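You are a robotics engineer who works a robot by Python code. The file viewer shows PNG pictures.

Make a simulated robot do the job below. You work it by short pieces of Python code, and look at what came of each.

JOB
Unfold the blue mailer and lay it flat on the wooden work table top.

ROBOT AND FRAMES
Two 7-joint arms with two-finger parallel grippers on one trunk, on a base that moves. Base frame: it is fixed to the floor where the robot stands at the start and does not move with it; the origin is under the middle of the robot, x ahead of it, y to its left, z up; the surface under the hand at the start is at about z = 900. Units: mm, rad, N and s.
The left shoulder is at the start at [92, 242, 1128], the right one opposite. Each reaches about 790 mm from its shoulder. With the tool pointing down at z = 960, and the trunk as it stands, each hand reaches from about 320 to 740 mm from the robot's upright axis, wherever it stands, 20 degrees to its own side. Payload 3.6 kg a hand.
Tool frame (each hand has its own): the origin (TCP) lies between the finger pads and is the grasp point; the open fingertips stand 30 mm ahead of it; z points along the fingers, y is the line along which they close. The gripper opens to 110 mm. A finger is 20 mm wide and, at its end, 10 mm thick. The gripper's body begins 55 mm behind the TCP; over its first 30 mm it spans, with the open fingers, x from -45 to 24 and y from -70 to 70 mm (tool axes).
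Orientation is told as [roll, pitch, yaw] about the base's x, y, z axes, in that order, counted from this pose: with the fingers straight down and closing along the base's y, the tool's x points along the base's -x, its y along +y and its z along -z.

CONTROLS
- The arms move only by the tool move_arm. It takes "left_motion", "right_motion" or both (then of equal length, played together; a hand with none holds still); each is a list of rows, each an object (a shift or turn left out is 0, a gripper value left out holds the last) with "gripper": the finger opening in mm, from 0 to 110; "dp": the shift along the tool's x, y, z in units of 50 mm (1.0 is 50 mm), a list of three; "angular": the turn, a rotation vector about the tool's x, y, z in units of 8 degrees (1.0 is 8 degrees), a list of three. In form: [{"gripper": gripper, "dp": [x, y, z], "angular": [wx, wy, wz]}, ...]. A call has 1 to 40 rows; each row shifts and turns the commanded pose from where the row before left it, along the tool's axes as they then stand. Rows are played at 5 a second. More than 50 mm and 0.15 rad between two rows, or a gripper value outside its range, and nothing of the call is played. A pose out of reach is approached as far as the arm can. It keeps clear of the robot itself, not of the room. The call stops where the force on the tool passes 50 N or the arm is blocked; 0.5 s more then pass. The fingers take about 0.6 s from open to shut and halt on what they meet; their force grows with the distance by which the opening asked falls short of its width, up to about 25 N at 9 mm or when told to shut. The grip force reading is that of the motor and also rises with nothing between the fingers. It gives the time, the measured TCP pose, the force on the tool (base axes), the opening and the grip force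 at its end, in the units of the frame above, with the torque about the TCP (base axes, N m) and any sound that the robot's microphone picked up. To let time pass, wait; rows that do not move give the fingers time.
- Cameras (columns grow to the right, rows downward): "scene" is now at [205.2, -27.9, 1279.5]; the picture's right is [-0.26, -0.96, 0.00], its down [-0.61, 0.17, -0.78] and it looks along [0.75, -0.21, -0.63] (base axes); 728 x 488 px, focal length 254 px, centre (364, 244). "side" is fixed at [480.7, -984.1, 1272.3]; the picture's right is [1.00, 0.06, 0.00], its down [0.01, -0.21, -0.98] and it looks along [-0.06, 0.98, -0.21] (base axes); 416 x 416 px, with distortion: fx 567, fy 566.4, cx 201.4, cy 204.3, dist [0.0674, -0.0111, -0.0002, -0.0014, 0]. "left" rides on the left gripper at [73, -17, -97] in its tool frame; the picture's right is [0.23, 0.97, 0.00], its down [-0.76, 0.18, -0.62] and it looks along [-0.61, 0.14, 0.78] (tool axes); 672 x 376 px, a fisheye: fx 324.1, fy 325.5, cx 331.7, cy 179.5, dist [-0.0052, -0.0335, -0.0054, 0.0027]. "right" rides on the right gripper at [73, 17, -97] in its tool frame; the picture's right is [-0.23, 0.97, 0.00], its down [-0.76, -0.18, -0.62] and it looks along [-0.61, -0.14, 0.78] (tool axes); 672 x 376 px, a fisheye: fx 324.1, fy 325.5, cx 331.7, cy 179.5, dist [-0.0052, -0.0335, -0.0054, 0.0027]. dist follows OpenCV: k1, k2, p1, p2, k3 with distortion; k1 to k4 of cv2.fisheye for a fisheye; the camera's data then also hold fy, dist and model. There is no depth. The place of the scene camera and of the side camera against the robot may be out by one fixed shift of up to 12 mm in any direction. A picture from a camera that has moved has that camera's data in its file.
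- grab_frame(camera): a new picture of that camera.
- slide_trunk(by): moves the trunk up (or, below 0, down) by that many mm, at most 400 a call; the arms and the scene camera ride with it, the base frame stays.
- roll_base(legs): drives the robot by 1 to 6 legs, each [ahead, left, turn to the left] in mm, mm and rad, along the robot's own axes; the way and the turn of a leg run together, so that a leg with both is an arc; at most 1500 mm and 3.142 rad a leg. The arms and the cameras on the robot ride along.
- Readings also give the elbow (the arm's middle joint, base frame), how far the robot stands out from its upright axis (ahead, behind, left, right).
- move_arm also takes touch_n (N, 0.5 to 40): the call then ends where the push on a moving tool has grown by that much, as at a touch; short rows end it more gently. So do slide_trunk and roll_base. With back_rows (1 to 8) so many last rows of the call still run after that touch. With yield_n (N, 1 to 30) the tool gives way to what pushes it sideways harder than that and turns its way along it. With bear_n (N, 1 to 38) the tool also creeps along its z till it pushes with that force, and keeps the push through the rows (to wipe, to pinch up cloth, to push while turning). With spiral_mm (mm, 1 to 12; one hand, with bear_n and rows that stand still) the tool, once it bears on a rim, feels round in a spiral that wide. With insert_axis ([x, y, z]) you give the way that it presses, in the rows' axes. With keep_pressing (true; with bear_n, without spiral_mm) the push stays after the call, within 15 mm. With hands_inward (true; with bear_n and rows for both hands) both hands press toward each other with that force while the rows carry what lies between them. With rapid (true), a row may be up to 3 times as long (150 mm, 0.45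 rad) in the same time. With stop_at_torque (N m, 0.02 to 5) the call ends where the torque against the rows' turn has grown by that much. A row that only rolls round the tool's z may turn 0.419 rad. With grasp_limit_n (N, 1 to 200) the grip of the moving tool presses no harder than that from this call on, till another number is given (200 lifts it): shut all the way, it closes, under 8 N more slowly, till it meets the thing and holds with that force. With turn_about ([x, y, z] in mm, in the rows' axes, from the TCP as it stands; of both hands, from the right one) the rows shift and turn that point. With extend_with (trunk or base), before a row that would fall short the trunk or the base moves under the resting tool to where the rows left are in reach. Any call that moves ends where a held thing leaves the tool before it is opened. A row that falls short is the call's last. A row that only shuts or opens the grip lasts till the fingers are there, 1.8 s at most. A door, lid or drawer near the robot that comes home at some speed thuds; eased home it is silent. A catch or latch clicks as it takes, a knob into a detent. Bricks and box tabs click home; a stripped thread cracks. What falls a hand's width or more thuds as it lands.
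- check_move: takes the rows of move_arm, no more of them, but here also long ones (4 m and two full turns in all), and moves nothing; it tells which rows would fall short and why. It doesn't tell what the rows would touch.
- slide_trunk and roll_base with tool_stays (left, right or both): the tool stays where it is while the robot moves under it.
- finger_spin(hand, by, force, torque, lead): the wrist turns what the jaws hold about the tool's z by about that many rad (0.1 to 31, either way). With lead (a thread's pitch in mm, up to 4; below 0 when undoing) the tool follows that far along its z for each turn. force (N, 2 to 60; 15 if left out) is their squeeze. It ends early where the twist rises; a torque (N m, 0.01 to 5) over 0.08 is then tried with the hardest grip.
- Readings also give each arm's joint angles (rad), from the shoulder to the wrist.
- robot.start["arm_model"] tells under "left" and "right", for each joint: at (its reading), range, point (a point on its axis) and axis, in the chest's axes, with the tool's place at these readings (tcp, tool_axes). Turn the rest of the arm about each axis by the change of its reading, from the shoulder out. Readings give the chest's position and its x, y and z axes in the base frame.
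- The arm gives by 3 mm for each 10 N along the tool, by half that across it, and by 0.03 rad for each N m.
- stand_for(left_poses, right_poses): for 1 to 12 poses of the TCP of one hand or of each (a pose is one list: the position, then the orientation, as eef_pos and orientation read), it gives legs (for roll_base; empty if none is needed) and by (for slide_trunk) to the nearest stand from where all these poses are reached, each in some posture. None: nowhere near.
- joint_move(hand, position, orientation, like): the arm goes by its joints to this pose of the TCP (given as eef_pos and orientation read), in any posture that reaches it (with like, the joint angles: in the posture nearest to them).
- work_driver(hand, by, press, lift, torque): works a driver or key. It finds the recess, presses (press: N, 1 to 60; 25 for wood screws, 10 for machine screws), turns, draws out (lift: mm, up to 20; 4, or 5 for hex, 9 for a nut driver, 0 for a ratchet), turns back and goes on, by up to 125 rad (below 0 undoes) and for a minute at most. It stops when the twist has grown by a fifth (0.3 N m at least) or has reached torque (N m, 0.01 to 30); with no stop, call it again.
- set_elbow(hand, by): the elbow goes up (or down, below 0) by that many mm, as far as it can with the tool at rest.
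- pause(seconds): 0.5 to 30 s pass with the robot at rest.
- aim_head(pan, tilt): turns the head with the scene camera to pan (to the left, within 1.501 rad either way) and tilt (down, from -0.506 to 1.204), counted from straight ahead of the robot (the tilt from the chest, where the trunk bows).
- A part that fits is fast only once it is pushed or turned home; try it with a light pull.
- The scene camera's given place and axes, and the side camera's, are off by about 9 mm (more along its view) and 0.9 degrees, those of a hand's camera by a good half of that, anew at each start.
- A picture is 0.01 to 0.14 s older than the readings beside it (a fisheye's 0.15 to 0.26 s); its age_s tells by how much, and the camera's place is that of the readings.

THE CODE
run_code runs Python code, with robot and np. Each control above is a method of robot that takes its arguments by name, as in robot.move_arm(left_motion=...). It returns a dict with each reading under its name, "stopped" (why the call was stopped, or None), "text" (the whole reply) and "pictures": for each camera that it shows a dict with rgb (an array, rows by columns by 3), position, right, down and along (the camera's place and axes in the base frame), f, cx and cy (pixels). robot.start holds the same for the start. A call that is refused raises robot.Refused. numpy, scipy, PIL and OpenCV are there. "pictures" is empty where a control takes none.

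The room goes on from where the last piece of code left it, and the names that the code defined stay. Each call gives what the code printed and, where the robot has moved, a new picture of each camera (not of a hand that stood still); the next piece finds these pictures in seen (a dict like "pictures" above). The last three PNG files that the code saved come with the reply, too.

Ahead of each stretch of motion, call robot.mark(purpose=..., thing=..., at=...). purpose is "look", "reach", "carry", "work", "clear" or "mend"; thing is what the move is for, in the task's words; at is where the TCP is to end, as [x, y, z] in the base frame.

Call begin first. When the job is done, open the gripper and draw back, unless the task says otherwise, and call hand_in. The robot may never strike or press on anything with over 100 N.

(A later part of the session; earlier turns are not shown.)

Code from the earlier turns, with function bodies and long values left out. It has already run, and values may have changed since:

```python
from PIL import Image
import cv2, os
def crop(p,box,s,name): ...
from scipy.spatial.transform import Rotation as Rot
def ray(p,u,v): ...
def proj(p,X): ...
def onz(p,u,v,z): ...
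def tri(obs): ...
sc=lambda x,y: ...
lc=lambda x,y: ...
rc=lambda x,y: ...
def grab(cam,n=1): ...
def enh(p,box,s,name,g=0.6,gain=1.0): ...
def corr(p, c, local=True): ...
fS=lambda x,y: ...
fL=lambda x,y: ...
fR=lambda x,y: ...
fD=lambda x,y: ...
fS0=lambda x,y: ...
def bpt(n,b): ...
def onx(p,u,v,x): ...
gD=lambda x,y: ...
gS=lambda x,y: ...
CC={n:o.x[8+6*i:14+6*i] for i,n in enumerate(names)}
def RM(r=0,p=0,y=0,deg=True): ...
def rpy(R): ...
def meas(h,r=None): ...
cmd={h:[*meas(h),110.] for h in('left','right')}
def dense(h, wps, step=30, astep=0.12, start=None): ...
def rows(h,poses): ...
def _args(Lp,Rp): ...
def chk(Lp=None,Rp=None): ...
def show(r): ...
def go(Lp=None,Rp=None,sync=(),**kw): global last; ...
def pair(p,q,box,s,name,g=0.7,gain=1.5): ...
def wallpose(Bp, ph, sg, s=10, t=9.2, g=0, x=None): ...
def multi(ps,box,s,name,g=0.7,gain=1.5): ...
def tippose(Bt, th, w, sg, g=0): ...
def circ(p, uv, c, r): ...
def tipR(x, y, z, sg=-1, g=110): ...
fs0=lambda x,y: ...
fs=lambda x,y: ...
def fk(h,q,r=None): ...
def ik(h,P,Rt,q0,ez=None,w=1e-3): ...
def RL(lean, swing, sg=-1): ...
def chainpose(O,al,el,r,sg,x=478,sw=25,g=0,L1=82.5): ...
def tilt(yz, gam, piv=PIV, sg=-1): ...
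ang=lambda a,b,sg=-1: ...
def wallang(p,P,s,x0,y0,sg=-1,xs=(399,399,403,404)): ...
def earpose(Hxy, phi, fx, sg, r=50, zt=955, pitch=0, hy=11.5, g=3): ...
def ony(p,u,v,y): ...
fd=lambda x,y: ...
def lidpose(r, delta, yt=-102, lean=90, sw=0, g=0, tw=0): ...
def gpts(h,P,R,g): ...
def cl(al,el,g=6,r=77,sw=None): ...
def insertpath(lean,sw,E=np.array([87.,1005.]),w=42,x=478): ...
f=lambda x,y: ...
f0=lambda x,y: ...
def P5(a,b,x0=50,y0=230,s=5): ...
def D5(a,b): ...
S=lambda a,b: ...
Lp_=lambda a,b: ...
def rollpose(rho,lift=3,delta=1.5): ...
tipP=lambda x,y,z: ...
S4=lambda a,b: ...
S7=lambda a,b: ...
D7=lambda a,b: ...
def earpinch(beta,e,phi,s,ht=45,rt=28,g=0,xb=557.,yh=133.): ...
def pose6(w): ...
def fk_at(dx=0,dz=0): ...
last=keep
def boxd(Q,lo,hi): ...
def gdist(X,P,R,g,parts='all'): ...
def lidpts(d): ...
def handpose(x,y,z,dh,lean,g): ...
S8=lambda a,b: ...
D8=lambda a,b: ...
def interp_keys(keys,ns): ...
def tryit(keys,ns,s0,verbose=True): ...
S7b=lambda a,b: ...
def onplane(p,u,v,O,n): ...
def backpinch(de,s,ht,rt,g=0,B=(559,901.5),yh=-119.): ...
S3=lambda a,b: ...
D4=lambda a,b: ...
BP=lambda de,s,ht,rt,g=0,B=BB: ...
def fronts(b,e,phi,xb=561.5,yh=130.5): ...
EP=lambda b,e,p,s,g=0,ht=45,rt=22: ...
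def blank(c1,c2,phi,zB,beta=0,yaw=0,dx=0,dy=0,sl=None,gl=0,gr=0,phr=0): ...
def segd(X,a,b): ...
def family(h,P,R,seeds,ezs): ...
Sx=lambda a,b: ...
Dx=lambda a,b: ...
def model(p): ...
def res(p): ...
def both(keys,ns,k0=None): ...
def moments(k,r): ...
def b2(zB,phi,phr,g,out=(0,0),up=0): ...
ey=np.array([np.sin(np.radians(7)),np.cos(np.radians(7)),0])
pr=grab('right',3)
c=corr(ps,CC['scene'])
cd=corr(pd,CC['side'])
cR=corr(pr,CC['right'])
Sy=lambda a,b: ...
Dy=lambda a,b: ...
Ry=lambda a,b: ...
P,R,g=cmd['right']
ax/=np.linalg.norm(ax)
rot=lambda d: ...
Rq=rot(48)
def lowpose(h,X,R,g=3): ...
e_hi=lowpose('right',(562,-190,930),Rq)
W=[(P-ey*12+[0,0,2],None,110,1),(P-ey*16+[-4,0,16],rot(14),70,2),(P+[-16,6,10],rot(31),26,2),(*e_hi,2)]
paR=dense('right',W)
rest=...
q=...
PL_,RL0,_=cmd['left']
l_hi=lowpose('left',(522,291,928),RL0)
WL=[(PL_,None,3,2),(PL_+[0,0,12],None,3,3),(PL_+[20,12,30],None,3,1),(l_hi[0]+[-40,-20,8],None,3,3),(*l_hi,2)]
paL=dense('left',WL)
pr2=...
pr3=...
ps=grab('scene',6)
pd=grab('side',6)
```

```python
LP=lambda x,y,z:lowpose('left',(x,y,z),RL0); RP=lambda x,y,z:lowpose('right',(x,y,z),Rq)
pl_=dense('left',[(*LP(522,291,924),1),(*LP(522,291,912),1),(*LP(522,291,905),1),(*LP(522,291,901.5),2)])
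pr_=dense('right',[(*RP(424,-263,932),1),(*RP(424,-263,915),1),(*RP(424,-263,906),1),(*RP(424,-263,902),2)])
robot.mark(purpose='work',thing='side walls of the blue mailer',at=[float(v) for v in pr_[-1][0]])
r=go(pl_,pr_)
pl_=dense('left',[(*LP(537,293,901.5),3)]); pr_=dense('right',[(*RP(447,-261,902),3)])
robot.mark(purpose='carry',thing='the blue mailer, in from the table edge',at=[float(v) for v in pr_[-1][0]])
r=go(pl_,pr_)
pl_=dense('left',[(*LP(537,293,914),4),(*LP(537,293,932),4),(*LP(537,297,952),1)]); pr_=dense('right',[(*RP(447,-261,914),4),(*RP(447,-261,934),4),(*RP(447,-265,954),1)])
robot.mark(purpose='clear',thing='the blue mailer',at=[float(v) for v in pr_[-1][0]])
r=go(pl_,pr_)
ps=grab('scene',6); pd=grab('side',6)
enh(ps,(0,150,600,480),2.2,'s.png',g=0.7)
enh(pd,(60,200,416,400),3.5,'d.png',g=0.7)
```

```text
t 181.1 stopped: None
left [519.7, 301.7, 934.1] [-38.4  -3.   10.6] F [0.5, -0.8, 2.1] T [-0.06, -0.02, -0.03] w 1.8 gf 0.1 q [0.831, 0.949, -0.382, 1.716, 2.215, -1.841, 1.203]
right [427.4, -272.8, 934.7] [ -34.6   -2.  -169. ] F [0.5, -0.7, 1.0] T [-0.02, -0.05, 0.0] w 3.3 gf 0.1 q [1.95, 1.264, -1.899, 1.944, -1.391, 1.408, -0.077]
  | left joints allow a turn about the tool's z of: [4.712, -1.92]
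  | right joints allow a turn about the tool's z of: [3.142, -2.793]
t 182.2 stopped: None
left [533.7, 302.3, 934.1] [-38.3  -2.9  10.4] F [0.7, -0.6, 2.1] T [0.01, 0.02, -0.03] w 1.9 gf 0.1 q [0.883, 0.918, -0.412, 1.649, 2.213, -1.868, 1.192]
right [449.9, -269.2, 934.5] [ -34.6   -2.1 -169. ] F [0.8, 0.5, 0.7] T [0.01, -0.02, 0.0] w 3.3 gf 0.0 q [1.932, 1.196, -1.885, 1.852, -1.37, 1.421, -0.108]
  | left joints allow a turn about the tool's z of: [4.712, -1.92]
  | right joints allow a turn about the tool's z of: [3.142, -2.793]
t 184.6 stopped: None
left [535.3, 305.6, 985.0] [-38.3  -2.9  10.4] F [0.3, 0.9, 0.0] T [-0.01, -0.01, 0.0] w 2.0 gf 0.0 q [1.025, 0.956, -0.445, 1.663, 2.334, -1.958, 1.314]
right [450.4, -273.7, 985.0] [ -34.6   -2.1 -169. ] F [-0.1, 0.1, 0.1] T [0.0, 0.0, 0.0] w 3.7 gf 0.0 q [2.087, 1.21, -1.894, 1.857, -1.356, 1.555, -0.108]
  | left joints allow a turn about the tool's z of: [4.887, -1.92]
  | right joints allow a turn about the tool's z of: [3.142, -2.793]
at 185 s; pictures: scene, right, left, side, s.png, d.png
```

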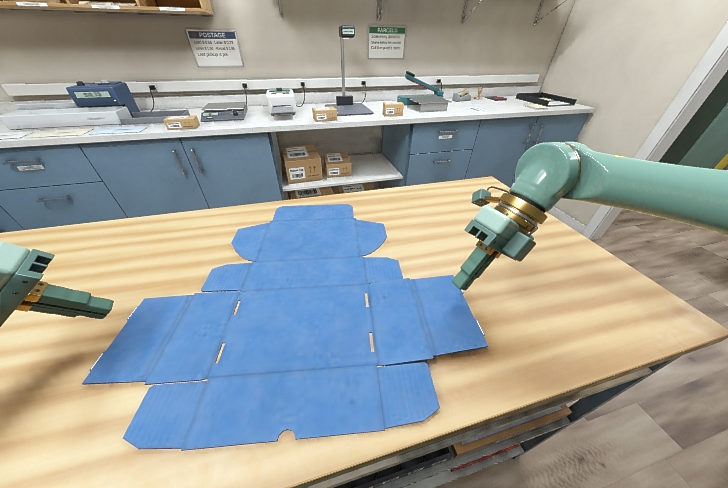

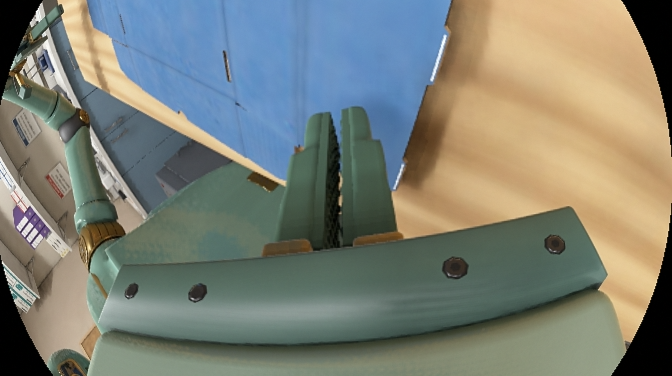

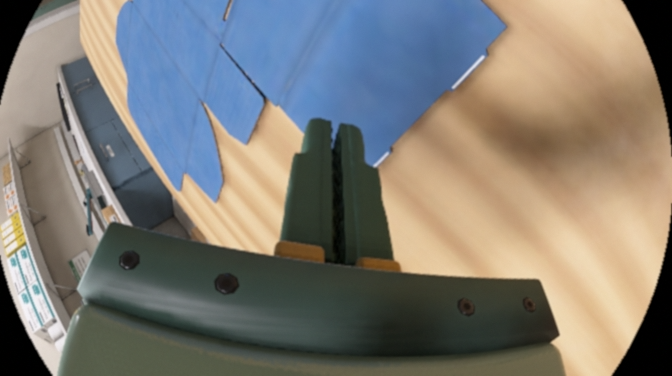

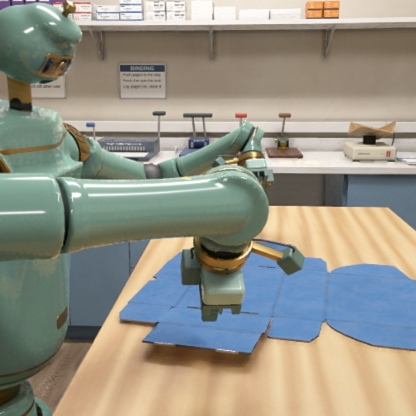

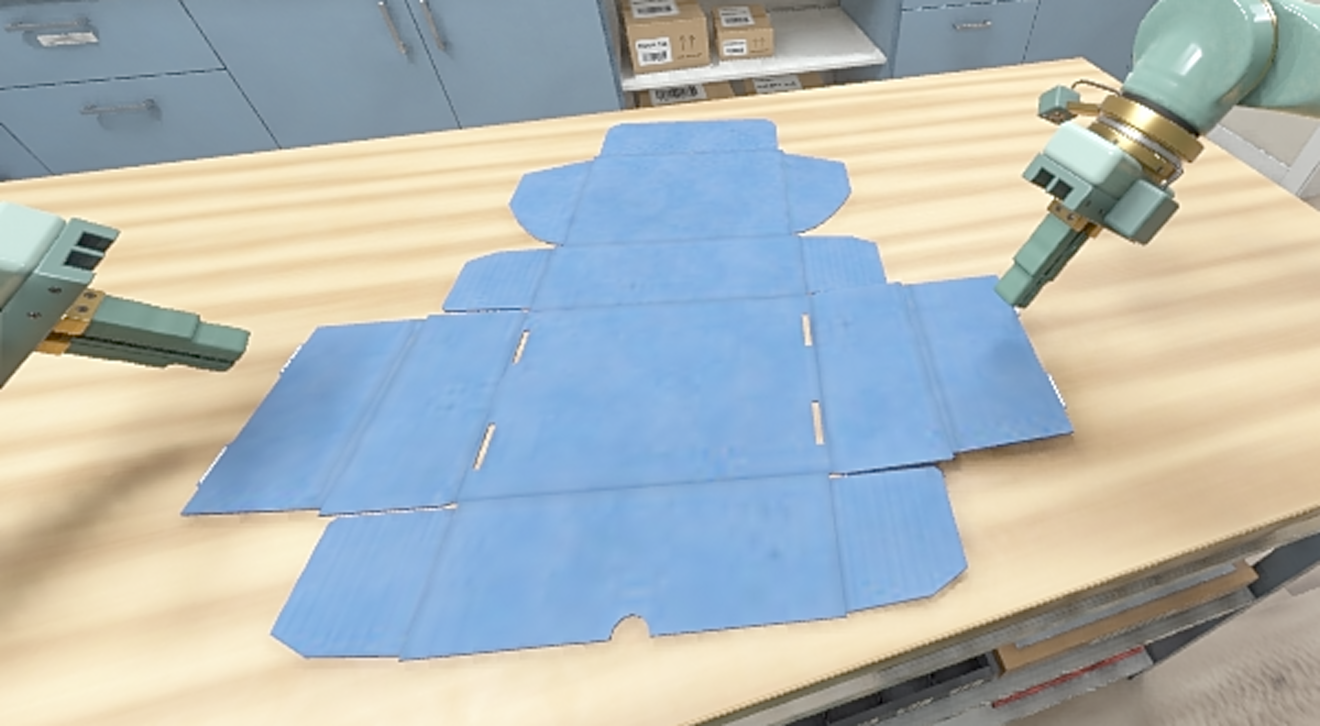

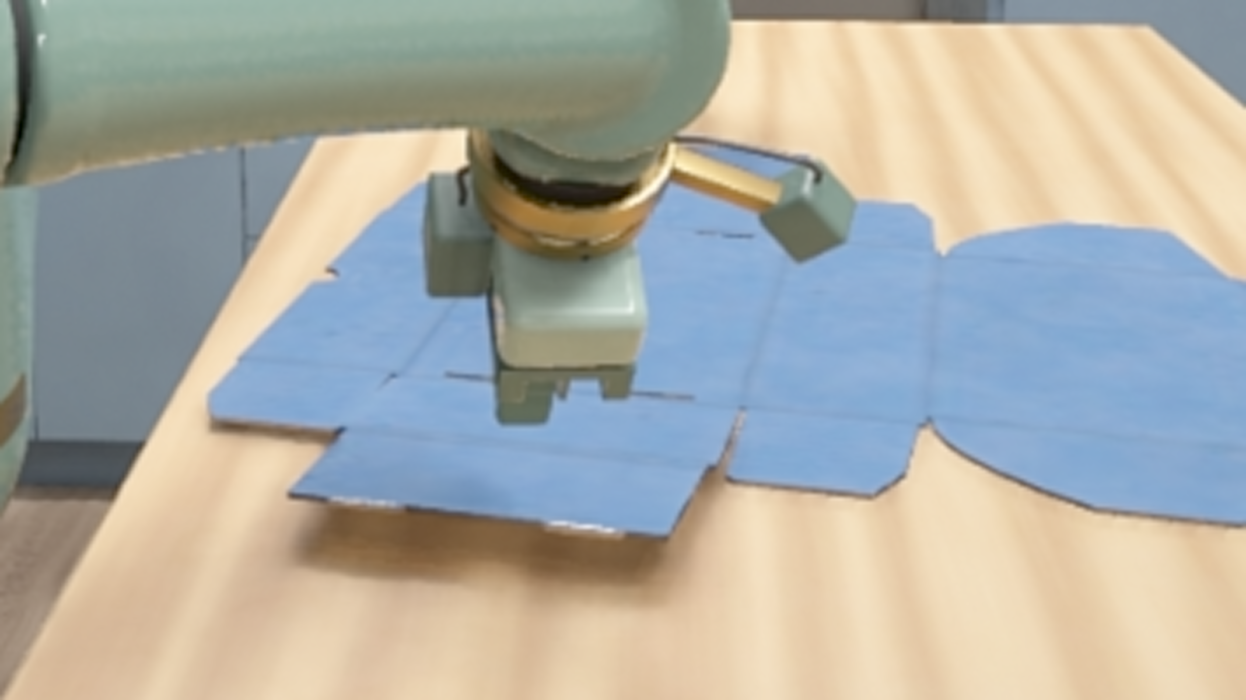

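```python
c=corr(ps,CC['scene']); cd=corr(pd,CC['side'])
Sz=lambda a,b:P5(a,b,0,150,2.2)
for n,s_,d_ in [('R edge front',(1072,432),(289,493)),('R edge back',(995,276),(668,535)),('R H1 front',(952,459),(335,430)),('R H1 back',(900,284),(718,462)),('A R',(832,475),(395,375)),('B R',(810,294),(742,409)),('FR ear tip',(967,568),(210,412)),('BR ear tip',(877,242),(874,494)),('flap R',(845,165),(1240,522)),('C R',(800,234),(928,420))]:
    print(n,tri([(c,*Sz(*s_)),(cd,*Dy(*d_))]))
for n,(a,b) in [('FR corner',(935,596)),('tuck L',(612,125)),('tuck R',(770,120))]: print(n,onz(c,*Sz(a,b),903))
```

```text
R edge front (array([ 354.3, -261.4,  920.7]), [0.5, 0.5])
R edge back (array([ 502.6, -288.3,  920.3]), [0.2, 0.2])
R H1 front (array([ 361.6, -176.1,  910. ]), [1.0, 1.0])
R H1 back (array([ 524.6, -205.5,  911.3]), [1.3, 1.3])
A R (array([377.5, -94.2, 901.6]), [0.1, 0.1])
B R (array([ 540.6, -125.3,  901.6]), [0.2, 0.2])
FR ear tip (array([ 300.8, -154.4,  907.4]), [0.3, 0.3])
BR ear tip (array([ 589.8, -210.1,  902.3]), [0.4, 0.4])
flap R (array([ 731.5, -223.7,  900.8]), [0.6, 0.6])
C R (array([ 621.9, -137.6,  903.2]), [0.5, 0.5])
FR corner [ 293.3 -130.8  903. ]
tuck L [893.9  46.3 903. ]
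tuck R [ 853.8 -158.8  903. ]
at 185 s; pictures: none, as the robot has not moved
```

```python
X=(446,-186)
pr_=dense('right',[(*RP(447,-230,946),1),(*RP(446,-196,928),1),(*RP(*X,914),1),(*RP(*X,906),1),(*RP(*X,900.5),2)])
robot.mark(purpose='work',thing='right side wall of the blue mailer',at=[float(v) for v in pr_[-1][0]])
r=go(None,pr_)
pdn=grab('side',6); psn=grab('scene',6)
pr_=dense('right',[(*RP(*X,912),6),(*RP(*X,922),2),(*RP(446,-205,950),1)])
robot.mark(purpose='clear',thing='the blue mailer',at=[float(v) for v in pr_[-1][0]])
r=go(None,pr_)
ps=grab('scene',6); pd=grab('side',6)
enh(ps,(0,150,600,480),2.2,'s.png',g=0.7)
enh(pdn,(60,200,416,400),3.5,'d0.png',g=0.7)
enh(pd,(60,200,416,400),3.5,'d.png',g=0.7)
```

```text
t 186.2 stopped: None
left [534.8, 305.8, 984.9] [-38.3  -2.9  10.5] F [-0.1, -0.6, -1.0] T [0.02, -0.01, 0.07] w 2.0 gf 0.0 q [1.012, 0.951, -0.443, 1.656, 2.323, -1.955, 1.304]
right [449.1, -195.4, 934.2] [ -34.7   -2.  -168.9] F [-1.5, -1.1, 5.2] T [0.03, 0.04, -0.03] w 2.9 gf 0.0 q [1.927, 1.045, -1.887, 1.934, -1.353, 1.244, 0.148]
  | right joints allow a turn about the tool's z of: [2.967, -3.142]
t 188.4 stopped: None
left [534.0, 306.4, 984.1] [-38.3  -2.9  10.4] F [0.1, -0.6, 0.5] T [0.0, 0.01, -0.02] w 2.0 gf 0.0 q [1.014, 0.953, -0.443, 1.658, 2.327, -1.955, 1.304]
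right [448.5, -214.6, 983.3] [ -34.7   -2.  -169. ] F [-0.3, -0.3, 0.0] T [0.01, 0.0, -0.01] w 3.5 gf 0.0 q [2.025, 1.103, -1.845, 1.93, -1.339, 1.403, 0.096]
  | right joints allow a turn about the tool's z of: [2.967, -3.142]
at 188 s; pictures: scene, right, side, s.png, d0.png, d.png
```

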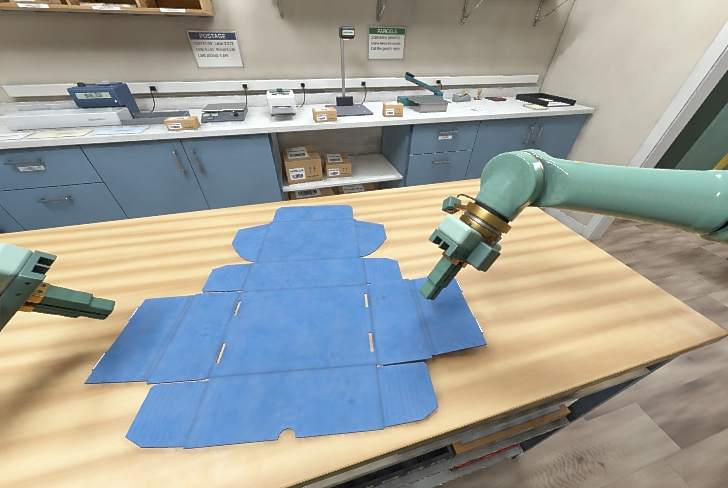

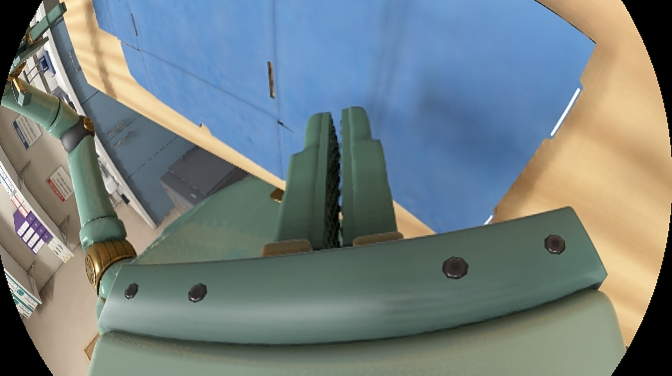

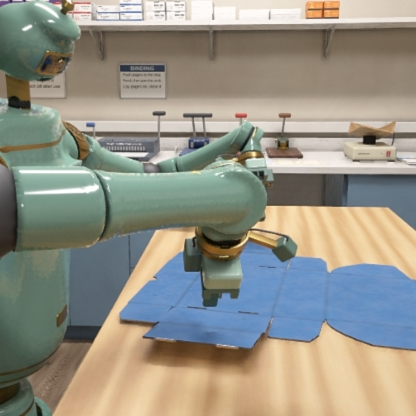

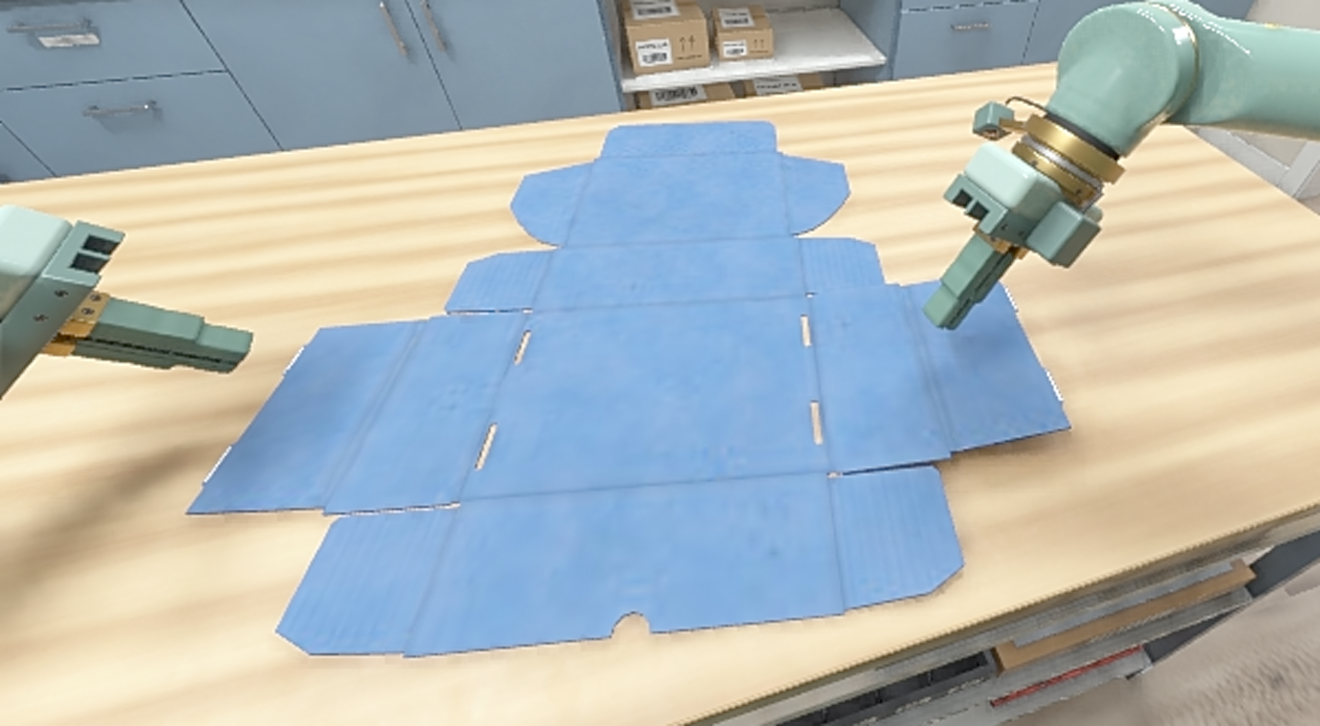

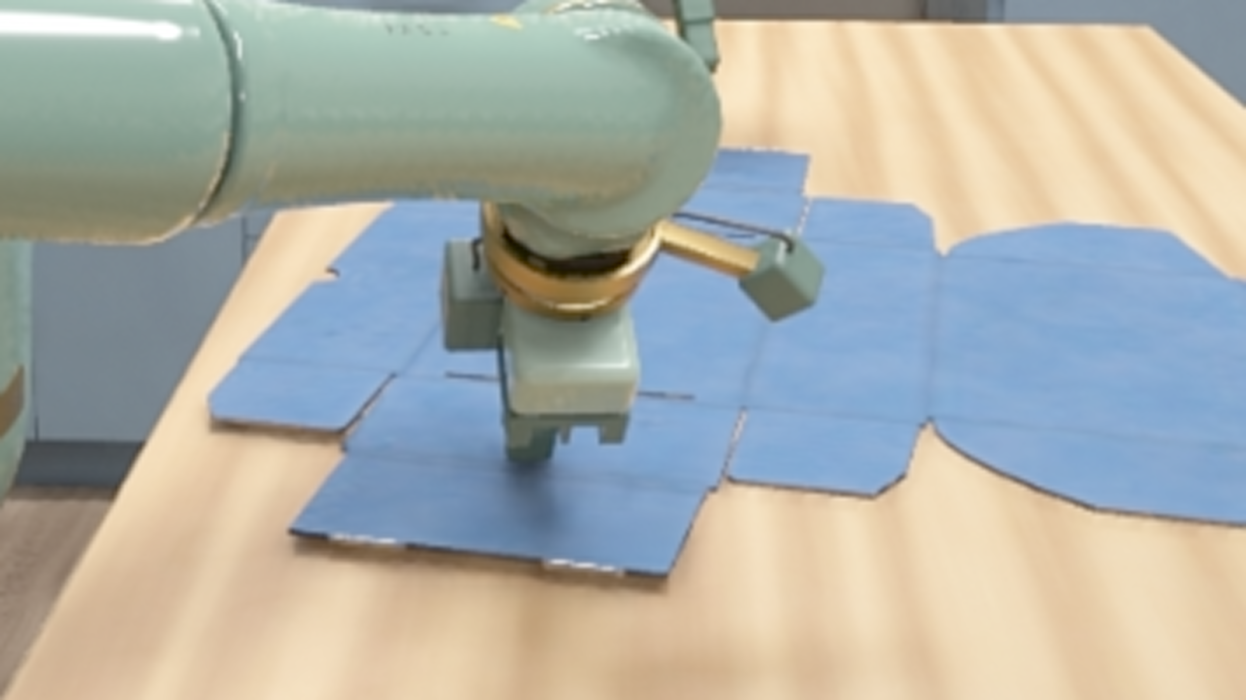

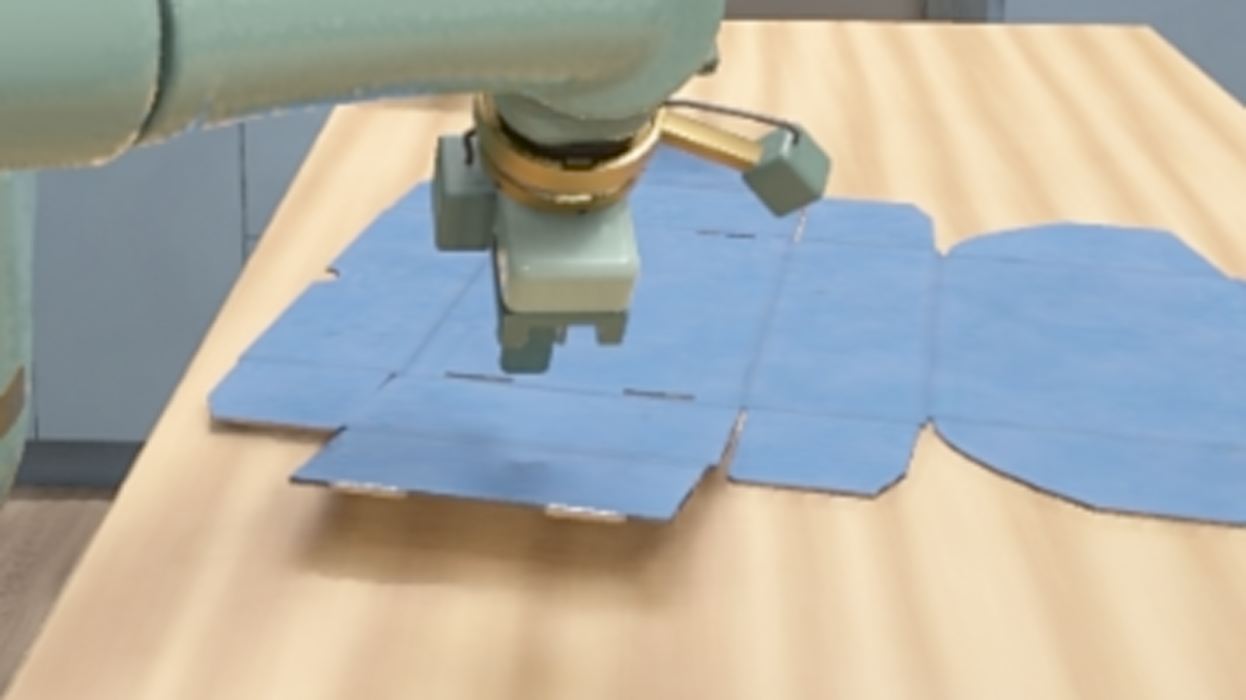

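```python
import linecache
ks_=[k for k in linecache.cache if k.startswith('code')]
ks_.sort(key=lambda s:int(s[4:])); print(len(ks_),ks_[:3],ks_[-3:])
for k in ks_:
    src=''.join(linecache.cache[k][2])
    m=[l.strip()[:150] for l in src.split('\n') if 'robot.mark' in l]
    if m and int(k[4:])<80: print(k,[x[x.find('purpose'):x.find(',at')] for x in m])
```

```text
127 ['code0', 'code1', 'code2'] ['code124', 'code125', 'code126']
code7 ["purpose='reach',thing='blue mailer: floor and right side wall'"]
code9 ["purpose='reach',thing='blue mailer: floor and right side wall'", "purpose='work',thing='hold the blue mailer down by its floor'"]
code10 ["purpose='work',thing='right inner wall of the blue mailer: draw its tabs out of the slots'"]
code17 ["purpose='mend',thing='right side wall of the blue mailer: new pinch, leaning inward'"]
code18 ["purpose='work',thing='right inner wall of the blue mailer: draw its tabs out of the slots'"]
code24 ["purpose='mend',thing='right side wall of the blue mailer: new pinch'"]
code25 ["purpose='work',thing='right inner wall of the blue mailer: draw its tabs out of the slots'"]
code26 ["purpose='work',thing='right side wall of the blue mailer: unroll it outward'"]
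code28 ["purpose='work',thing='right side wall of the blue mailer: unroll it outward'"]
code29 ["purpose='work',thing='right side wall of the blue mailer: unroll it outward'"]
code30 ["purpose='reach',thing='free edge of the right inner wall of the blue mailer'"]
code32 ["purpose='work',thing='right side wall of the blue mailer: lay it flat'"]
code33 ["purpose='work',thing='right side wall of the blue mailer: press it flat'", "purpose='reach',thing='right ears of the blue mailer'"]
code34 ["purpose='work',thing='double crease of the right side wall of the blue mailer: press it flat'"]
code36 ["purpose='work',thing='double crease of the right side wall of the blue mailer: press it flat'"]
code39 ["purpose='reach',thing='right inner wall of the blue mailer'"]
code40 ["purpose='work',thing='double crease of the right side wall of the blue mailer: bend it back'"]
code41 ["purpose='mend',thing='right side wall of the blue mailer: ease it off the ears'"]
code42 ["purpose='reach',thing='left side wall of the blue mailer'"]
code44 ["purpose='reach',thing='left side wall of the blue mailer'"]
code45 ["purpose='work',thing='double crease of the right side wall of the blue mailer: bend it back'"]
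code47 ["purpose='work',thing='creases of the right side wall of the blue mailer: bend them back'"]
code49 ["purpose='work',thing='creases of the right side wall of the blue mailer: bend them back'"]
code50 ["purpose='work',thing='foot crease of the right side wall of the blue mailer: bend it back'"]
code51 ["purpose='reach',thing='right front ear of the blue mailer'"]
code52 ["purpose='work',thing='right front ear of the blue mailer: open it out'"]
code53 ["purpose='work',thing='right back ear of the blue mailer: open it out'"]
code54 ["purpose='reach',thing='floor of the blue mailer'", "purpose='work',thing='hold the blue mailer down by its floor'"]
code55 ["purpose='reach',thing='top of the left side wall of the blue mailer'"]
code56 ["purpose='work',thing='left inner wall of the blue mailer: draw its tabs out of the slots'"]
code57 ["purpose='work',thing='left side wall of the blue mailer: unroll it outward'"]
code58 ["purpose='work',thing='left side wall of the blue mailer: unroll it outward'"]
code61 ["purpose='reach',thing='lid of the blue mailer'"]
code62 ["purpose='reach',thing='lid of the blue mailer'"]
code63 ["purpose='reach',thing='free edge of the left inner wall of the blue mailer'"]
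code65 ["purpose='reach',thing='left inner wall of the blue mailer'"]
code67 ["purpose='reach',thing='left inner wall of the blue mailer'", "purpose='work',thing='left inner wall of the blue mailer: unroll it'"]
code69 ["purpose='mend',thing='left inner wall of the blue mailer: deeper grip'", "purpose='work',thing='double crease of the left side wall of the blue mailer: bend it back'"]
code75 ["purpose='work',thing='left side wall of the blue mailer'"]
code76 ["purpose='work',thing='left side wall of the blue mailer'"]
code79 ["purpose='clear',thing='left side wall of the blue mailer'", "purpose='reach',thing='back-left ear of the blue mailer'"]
at 188 s; pictures: none, as the robot has not moved
```

```python
pdA=grab('side',8); psA=grab('scene',8)
r=robot.pause(seconds=20); last={**last,**r}
pdB=grab('side',8); psB=grab('scene',8)
def crop(p,box,s):
    a=p['f64'].astype(np.float32)[box[1]:box[3],box[0]:box[2]]; a=cv2.resize(a,None,fx=s,fy=s,interpolation=cv2.INTER_CUBIC); return (np.clip(a/255,0,1)**0.7*255).astype(np.uint8)
Image.fromarray(np.vstack([crop(p,(110,290,330,365),6) for p in(pdA,pdB)])).save('d.png')
df=np.abs(psA['f64']-psB['f64']).sum(2)[180:470,60:520]; dd_=np.abs(pdA['f64']-pdB['f64']).sum(2)[200:400,0:416]
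im=np.zeros((490,460)); im[:290]=df; im[290:,:416]=dd_
Image.fromarray(np.clip(im*3,0,255).astype(np.uint8)).resize((1150,1225)).save('diff.png')
```

```text
at 208 s; pictures: scene, side, d.png, diff.png
```

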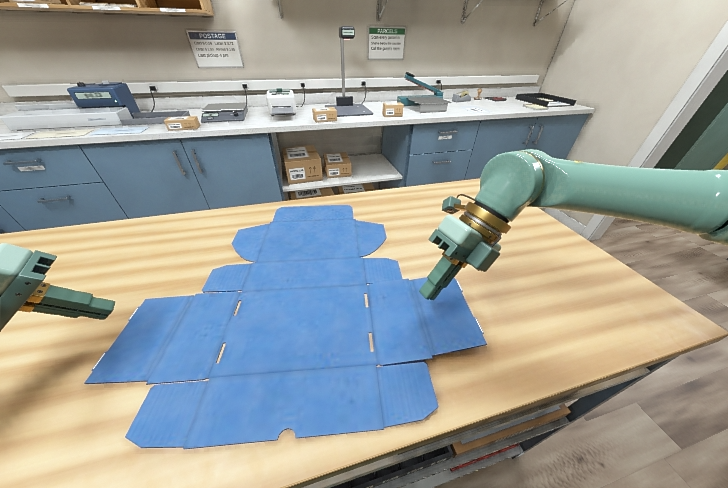

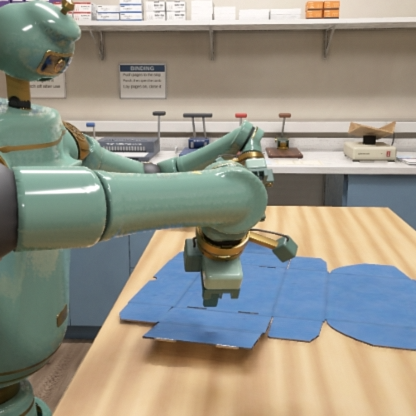

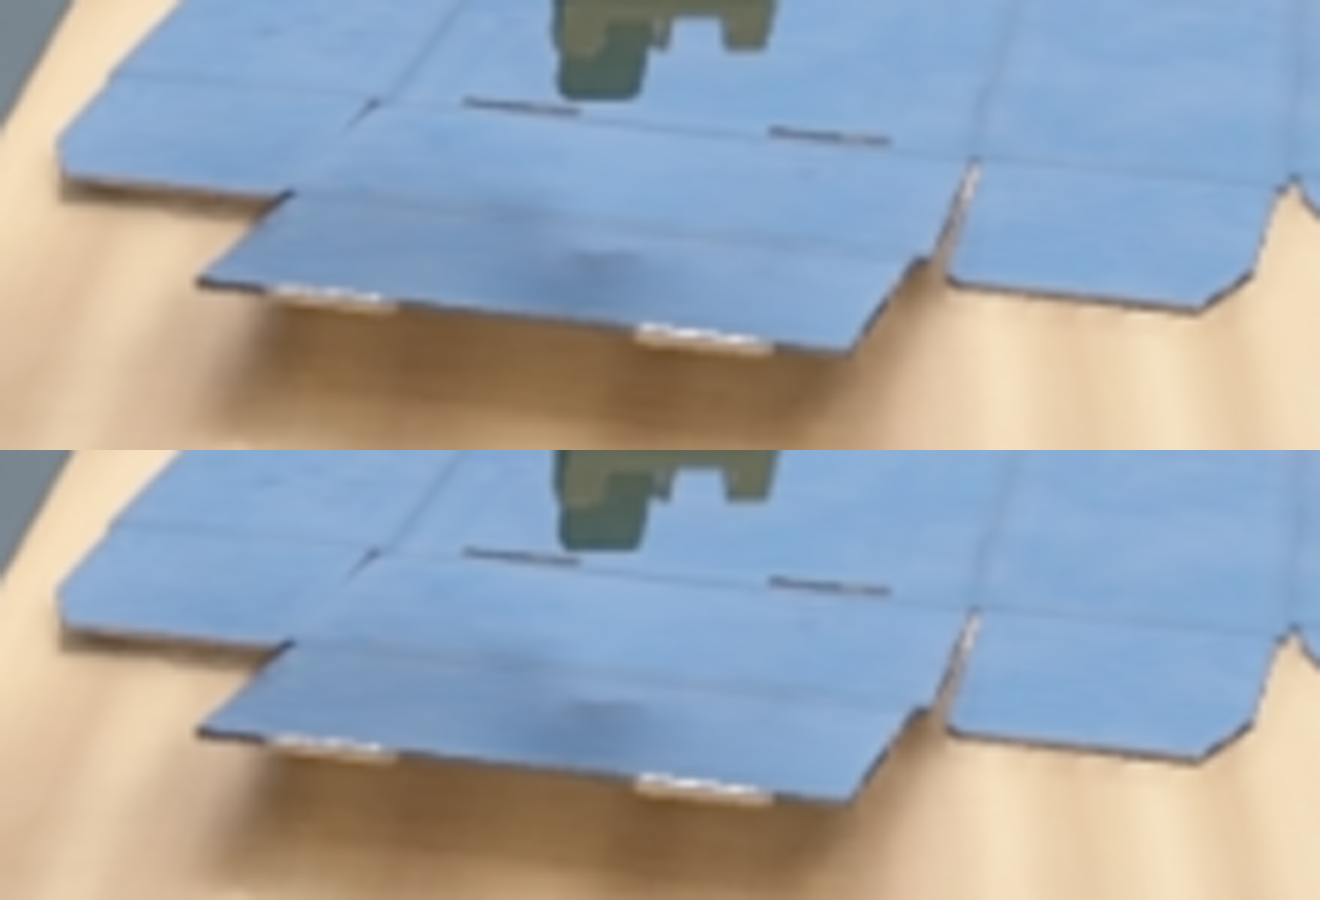

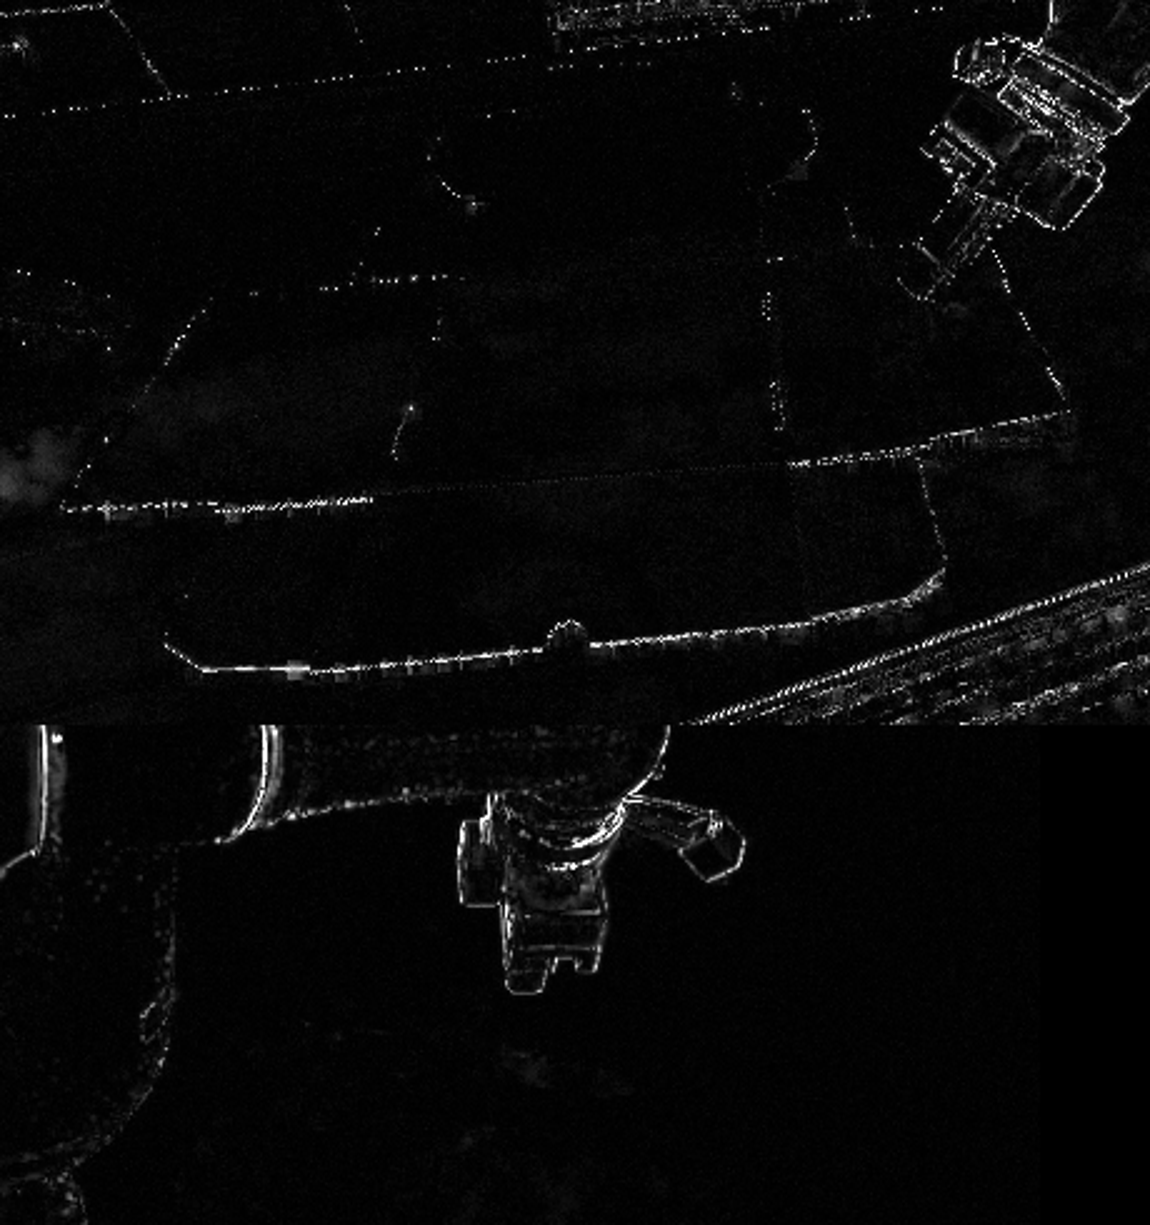

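```python
c=corr(psB,CC['scene']); cd=corr(pdB,CC['side'])
D6=lambda a,b:P5(a,b,110,290,6)
ef=tri([(c,*Sz(1070,427)),(cd,*D6(197,279))])[0]; print('edge front',ef)
O=np.array([458.6,-112,901.5]); ps_=np.radians(-10.8); ex=np.array([np.cos(ps_),np.sin(ps_),0]); eo=np.array([np.sin(ps_),-np.cos(ps_),0]); ez=np.array([0,0,1.])
print('edge offset',(ef-O)@eo,(ef-O)@ex)
def Rel(el):
    e=np.radians(el); z=-(np.cos(e)*eo+np.sin(e)*ez); return np.stack([ex,np.cross(z,ex),z],1)
def cr(al,el,r,g):
    a,e=np.radians([al,el]); m=(a+e)/2
    q=82.5*np.array([np.cos(a),np.sin(a)])+6.5*np.array([np.cos(m),np.sin(m)])+r*np.array([np.cos(e),np.sin(e)])
    return (O+q[0]*eo+q[1]*ez,Rel(el),g)
def lowtip(rho,z,el,g):
    R=Rel(el); dn=R[:,1]*(1 if R[2,1]<0 else -1)
    return (O+rho*eo+(z-901.5)*ez-30*R[:,2]-g/2*dn,R,g)
A1=[(*lowtip(150,950,44,14),2),(*lowtip(176,932,36,26),1),(*lowtip(179,917,32,28),1)]
A2=[(*lowtip(160,915,29,26),1),(*lowtip(140,924,25,20),1),(*cr(21,21,66,11),1),(*cr(28,17,62,5.5),1),(*cr(33,13,62,5.5),2),(None,None,None,1),(*cr(25,16,62,5.5),2)]
Px=cr(25,16,62,0)[0]
A3=[(None,None,56,1),(Px+18*eo,None,56,1),(Px+42*eo,None,56,1),(Px+64*eo+4*ez,None,56,1)]
pA=dense('right',A1+A2+A3); q=np.array(last['right_joint angles'])
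for P_,R_,g_ in pA:
    q,e1,e2,el=ik('right',P_,R_,q); G=gpts('right',P_,R_,g_); i=G[:,2].argmin(); dn=R_[:,1]*(1 if R_[2,1]<0 else -1)
    lt=P_+30*R_[:,2]+g_/2*dn; ut=P_+30*R_[:,2]-g_/2*dn
    print(P_.round(),round(g_),'lower tip',round((lt-O)@eo),round(lt[2]),'upper',round((ut-O)@eo),round(ut[2]),'minz',G[i,2].round(),q.round(2).tolist(),round(e1,1),el.round(),fk('right',q)[2][5].round())
print(robot.check_move(**_args(None,pA))['text'])
```

```text
edge front [ 354.9 -260.7  926.9]
edge offset 165.51399424520542 -74.0160121278039
[ 438. -244.  979.] 8 lower tip 118 953 upper 111 959 minz 947.0 [1.99, 1.29, -1.84, 2.03, -1.3, 1.26, 0.2] 0.0 [ 205. -535. 1146.] [ 439. -366. 1124.]
[ 427. -276.  976.] 14 lower tip 150 950 upper 140 960 minz 943.0 [1.97, 1.48, -1.85, 2.09, -1.25, 1.13, 0.25] 0.0 [ 150. -551. 1132.] [ 402. -410. 1108.]
[ 423. -301.  960.] 26 lower tip 176 932 upper 161 953 minz 924.0 [1.91, 1.55, -1.9, 2.01, -1.03, 1.1, -0.03] 0.0 [ 128. -554. 1124.] [ 394. -452. 1072.]
[ 422. -306.  945.] 28 lower tip 179 917 upper 164 941 minz 909.0 [1.86, 1.55, -1.94, 1.97, -0.91, 1.07, -0.18] 0.0 [ 127. -554. 1122.] [ 392. -464. 1045.]
[ 425. -289.  941.] 26 lower tip 160 915 upper 147 938 minz 906.0 [1.83, 1.52, -1.95, 1.98, -0.81, 0.99, -0.22] 0.0 [ 137. -553. 1121.] [ 394. -452. 1033.]
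[ 428. -272.  946.] 20 lower tip 140 924 upper 132 942 minz 915.0 [1.81, 1.49, -1.95, 1.99, -0.7, 0.94, -0.28] 0.0 [ 145. -551. 1120.] [ 396. -441. 1026.]
[ 431. -254.  957.] 11 lower tip 119 941 upper 115 951 minz 921.0 [1.79, 1.47, -1.94, 2.01, -0.59, 0.9, -0.32] 0.0 [ 153. -550. 1120.] [ 398. -428. 1025.]
[ 433. -248.  961.] 6 lower tip 110 949 upper 109 955 minz 920.0 [1.76, 1.45, -1.93, 2.0, -0.48, 0.89, -0.42] 0.0 [ 157. -549. 1118.] [ 399. -426. 1016.]
[ 433. -246.  962.] 6 lower tip 109 951 upper 107 957 minz 918.0 [1.74, 1.45, -1.93, 1.99, -0.42, 0.9, -0.48] 0.0 [ 158. -549. 1117.] [ 399. -427. 1011.]
[ 433. -245.  963.] 6 lower tip 107 953 upper 106 959 minz 917.0 [1.72, 1.44, -1.93, 1.98, -0.37, 0.91, -0.54] 0.0 [ 160. -548. 1115.] [ 399. -427. 1006.]
[ 433. -245.  963.] 6 lower tip 107 953 upper 106 959 minz 917.0 [1.72, 1.44, -1.93, 1.98, -0.37, 0.91, -0.54] 0.0 [ 160. -548. 1115.] [ 399. -427. 1006.]
[ 433. -248.  959.] 6 lower tip 110 949 upper 108 954 minz 915.0 [1.72, 1.45, -1.93, 1.98, -0.41, 0.91, -0.51] 0.0 [ 159. -549. 1116.] [ 398. -428. 1007.]
[ 432. -250.  956.] 6 lower tip 112 945 upper 111 950 minz 913.0 [1.73, 1.45, -1.94, 1.98, -0.44, 0.9, -0.48] 0.0 [ 158. -549. 1116.] [ 398. -429. 1008.]
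[ 432. -250.  956.] 56 lower tip 119 921 upper 104 974 minz 911.0 [1.73, 1.45, -1.94, 1.98, -0.44, 0.9, -0.48] 0.0 [ 158. -549. 1116.] [ 398. -429. 1008.]
[ 429. -268.  956.] 56 lower tip 137 921 upper 122 974 minz 911.0 [1.74, 1.48, -1.94, 1.96, -0.47, 0.97, -0.51] 0.0 [ 147. -551. 1117.] [ 395. -447. 1008.]
[ 424. -291.  956.] 56 lower tip 161 921 upper 146 974 minz 911.0 [1.74, 1.52, -1.94, 1.91, -0.5, 1.07, -0.55] 0.0 [ 135. -553. 1117.] [ 390. -471. 1008.]
[ 420. -313.  960.] 56 lower tip 183 925 upper 168 978 minz 915.0 [1.75, 1.56, -1.93, 1.88, -0.54, 1.16, -0.58] 0.0 [ 124. -554. 1118.] [ 386. -492. 1012.]
every row is in reach
at 208 s; pictures: scene, side
```

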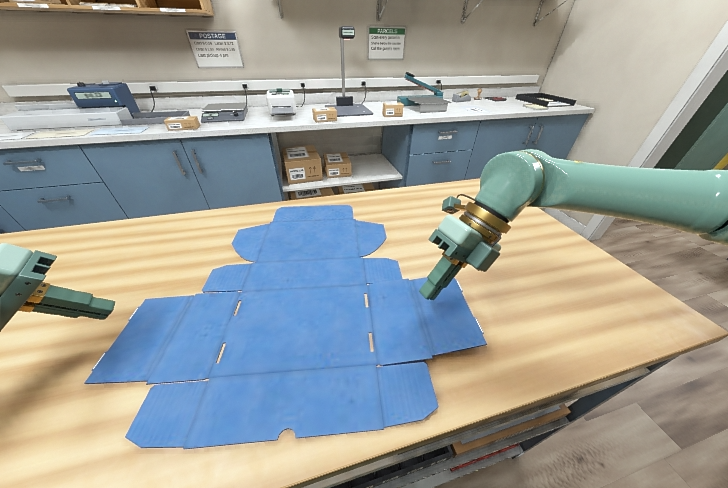

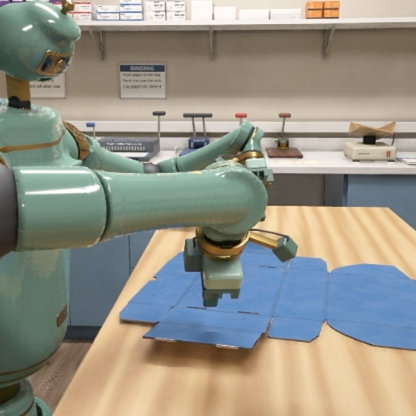

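```python
print(cmd['left'][0], cmd['right'][0], cmd['right'][2])
print(len(pA))
for r in pA: print(np.round(r[0],1), r[2])
print('O',O,'ex',ex,'eo',eo)
from PIL import Image
for c in ['scene','side','right']:
    p=robot.grab_frame(camera=c)
    p=p['pictures'][c] if 'pictures' in p else p
    im=Image.fromarray(p['rgb']); im=im.resize((im.width*2,im.height*2),Image.LANCZOS); im.save(f'now_{c}.png')
```

```text
[533.7 306.2 983.2] [ 448.4 -212.2  981.6] 3.0
17
[ 437.9 -244.   978.7] 8.5
[ 427.4 -275.8  975.9] 14.0
[ 422.5 -301.2  960.2] 26.0
[ 421.7 -305.5  944.8] 28.0
[ 424.9 -288.7  940.9] 26.0
[ 428.1 -272.1  945.7] 20.0
[ 431.5 -254.1  957. ] 11.0
[ 432.7 -247.7  960.8] 5.5
[ 433.  -246.4  961.9] 5.5
[ 433.2 -245.2  962.9] 5.5
[ 433.2 -245.2  962.9] 5.5
[ 432.7 -247.6  959.3] 5.5
[ 432.3 -250.   955.7] 5.5
[ 432.3 -250.   955.7] 56.0
[ 428.9 -267.7  955.7] 56.0
[ 424.4 -291.2  955.7] 56.0
[ 420.3 -312.8  959.7] 56.0
O [ 458.6 -112.   901.5] ex [ 1.  -0.2  0. ] eo [-0.2 -1.   0. ]
at 208 s; pictures: now_scene.png, now_side.png, now_right.png
```

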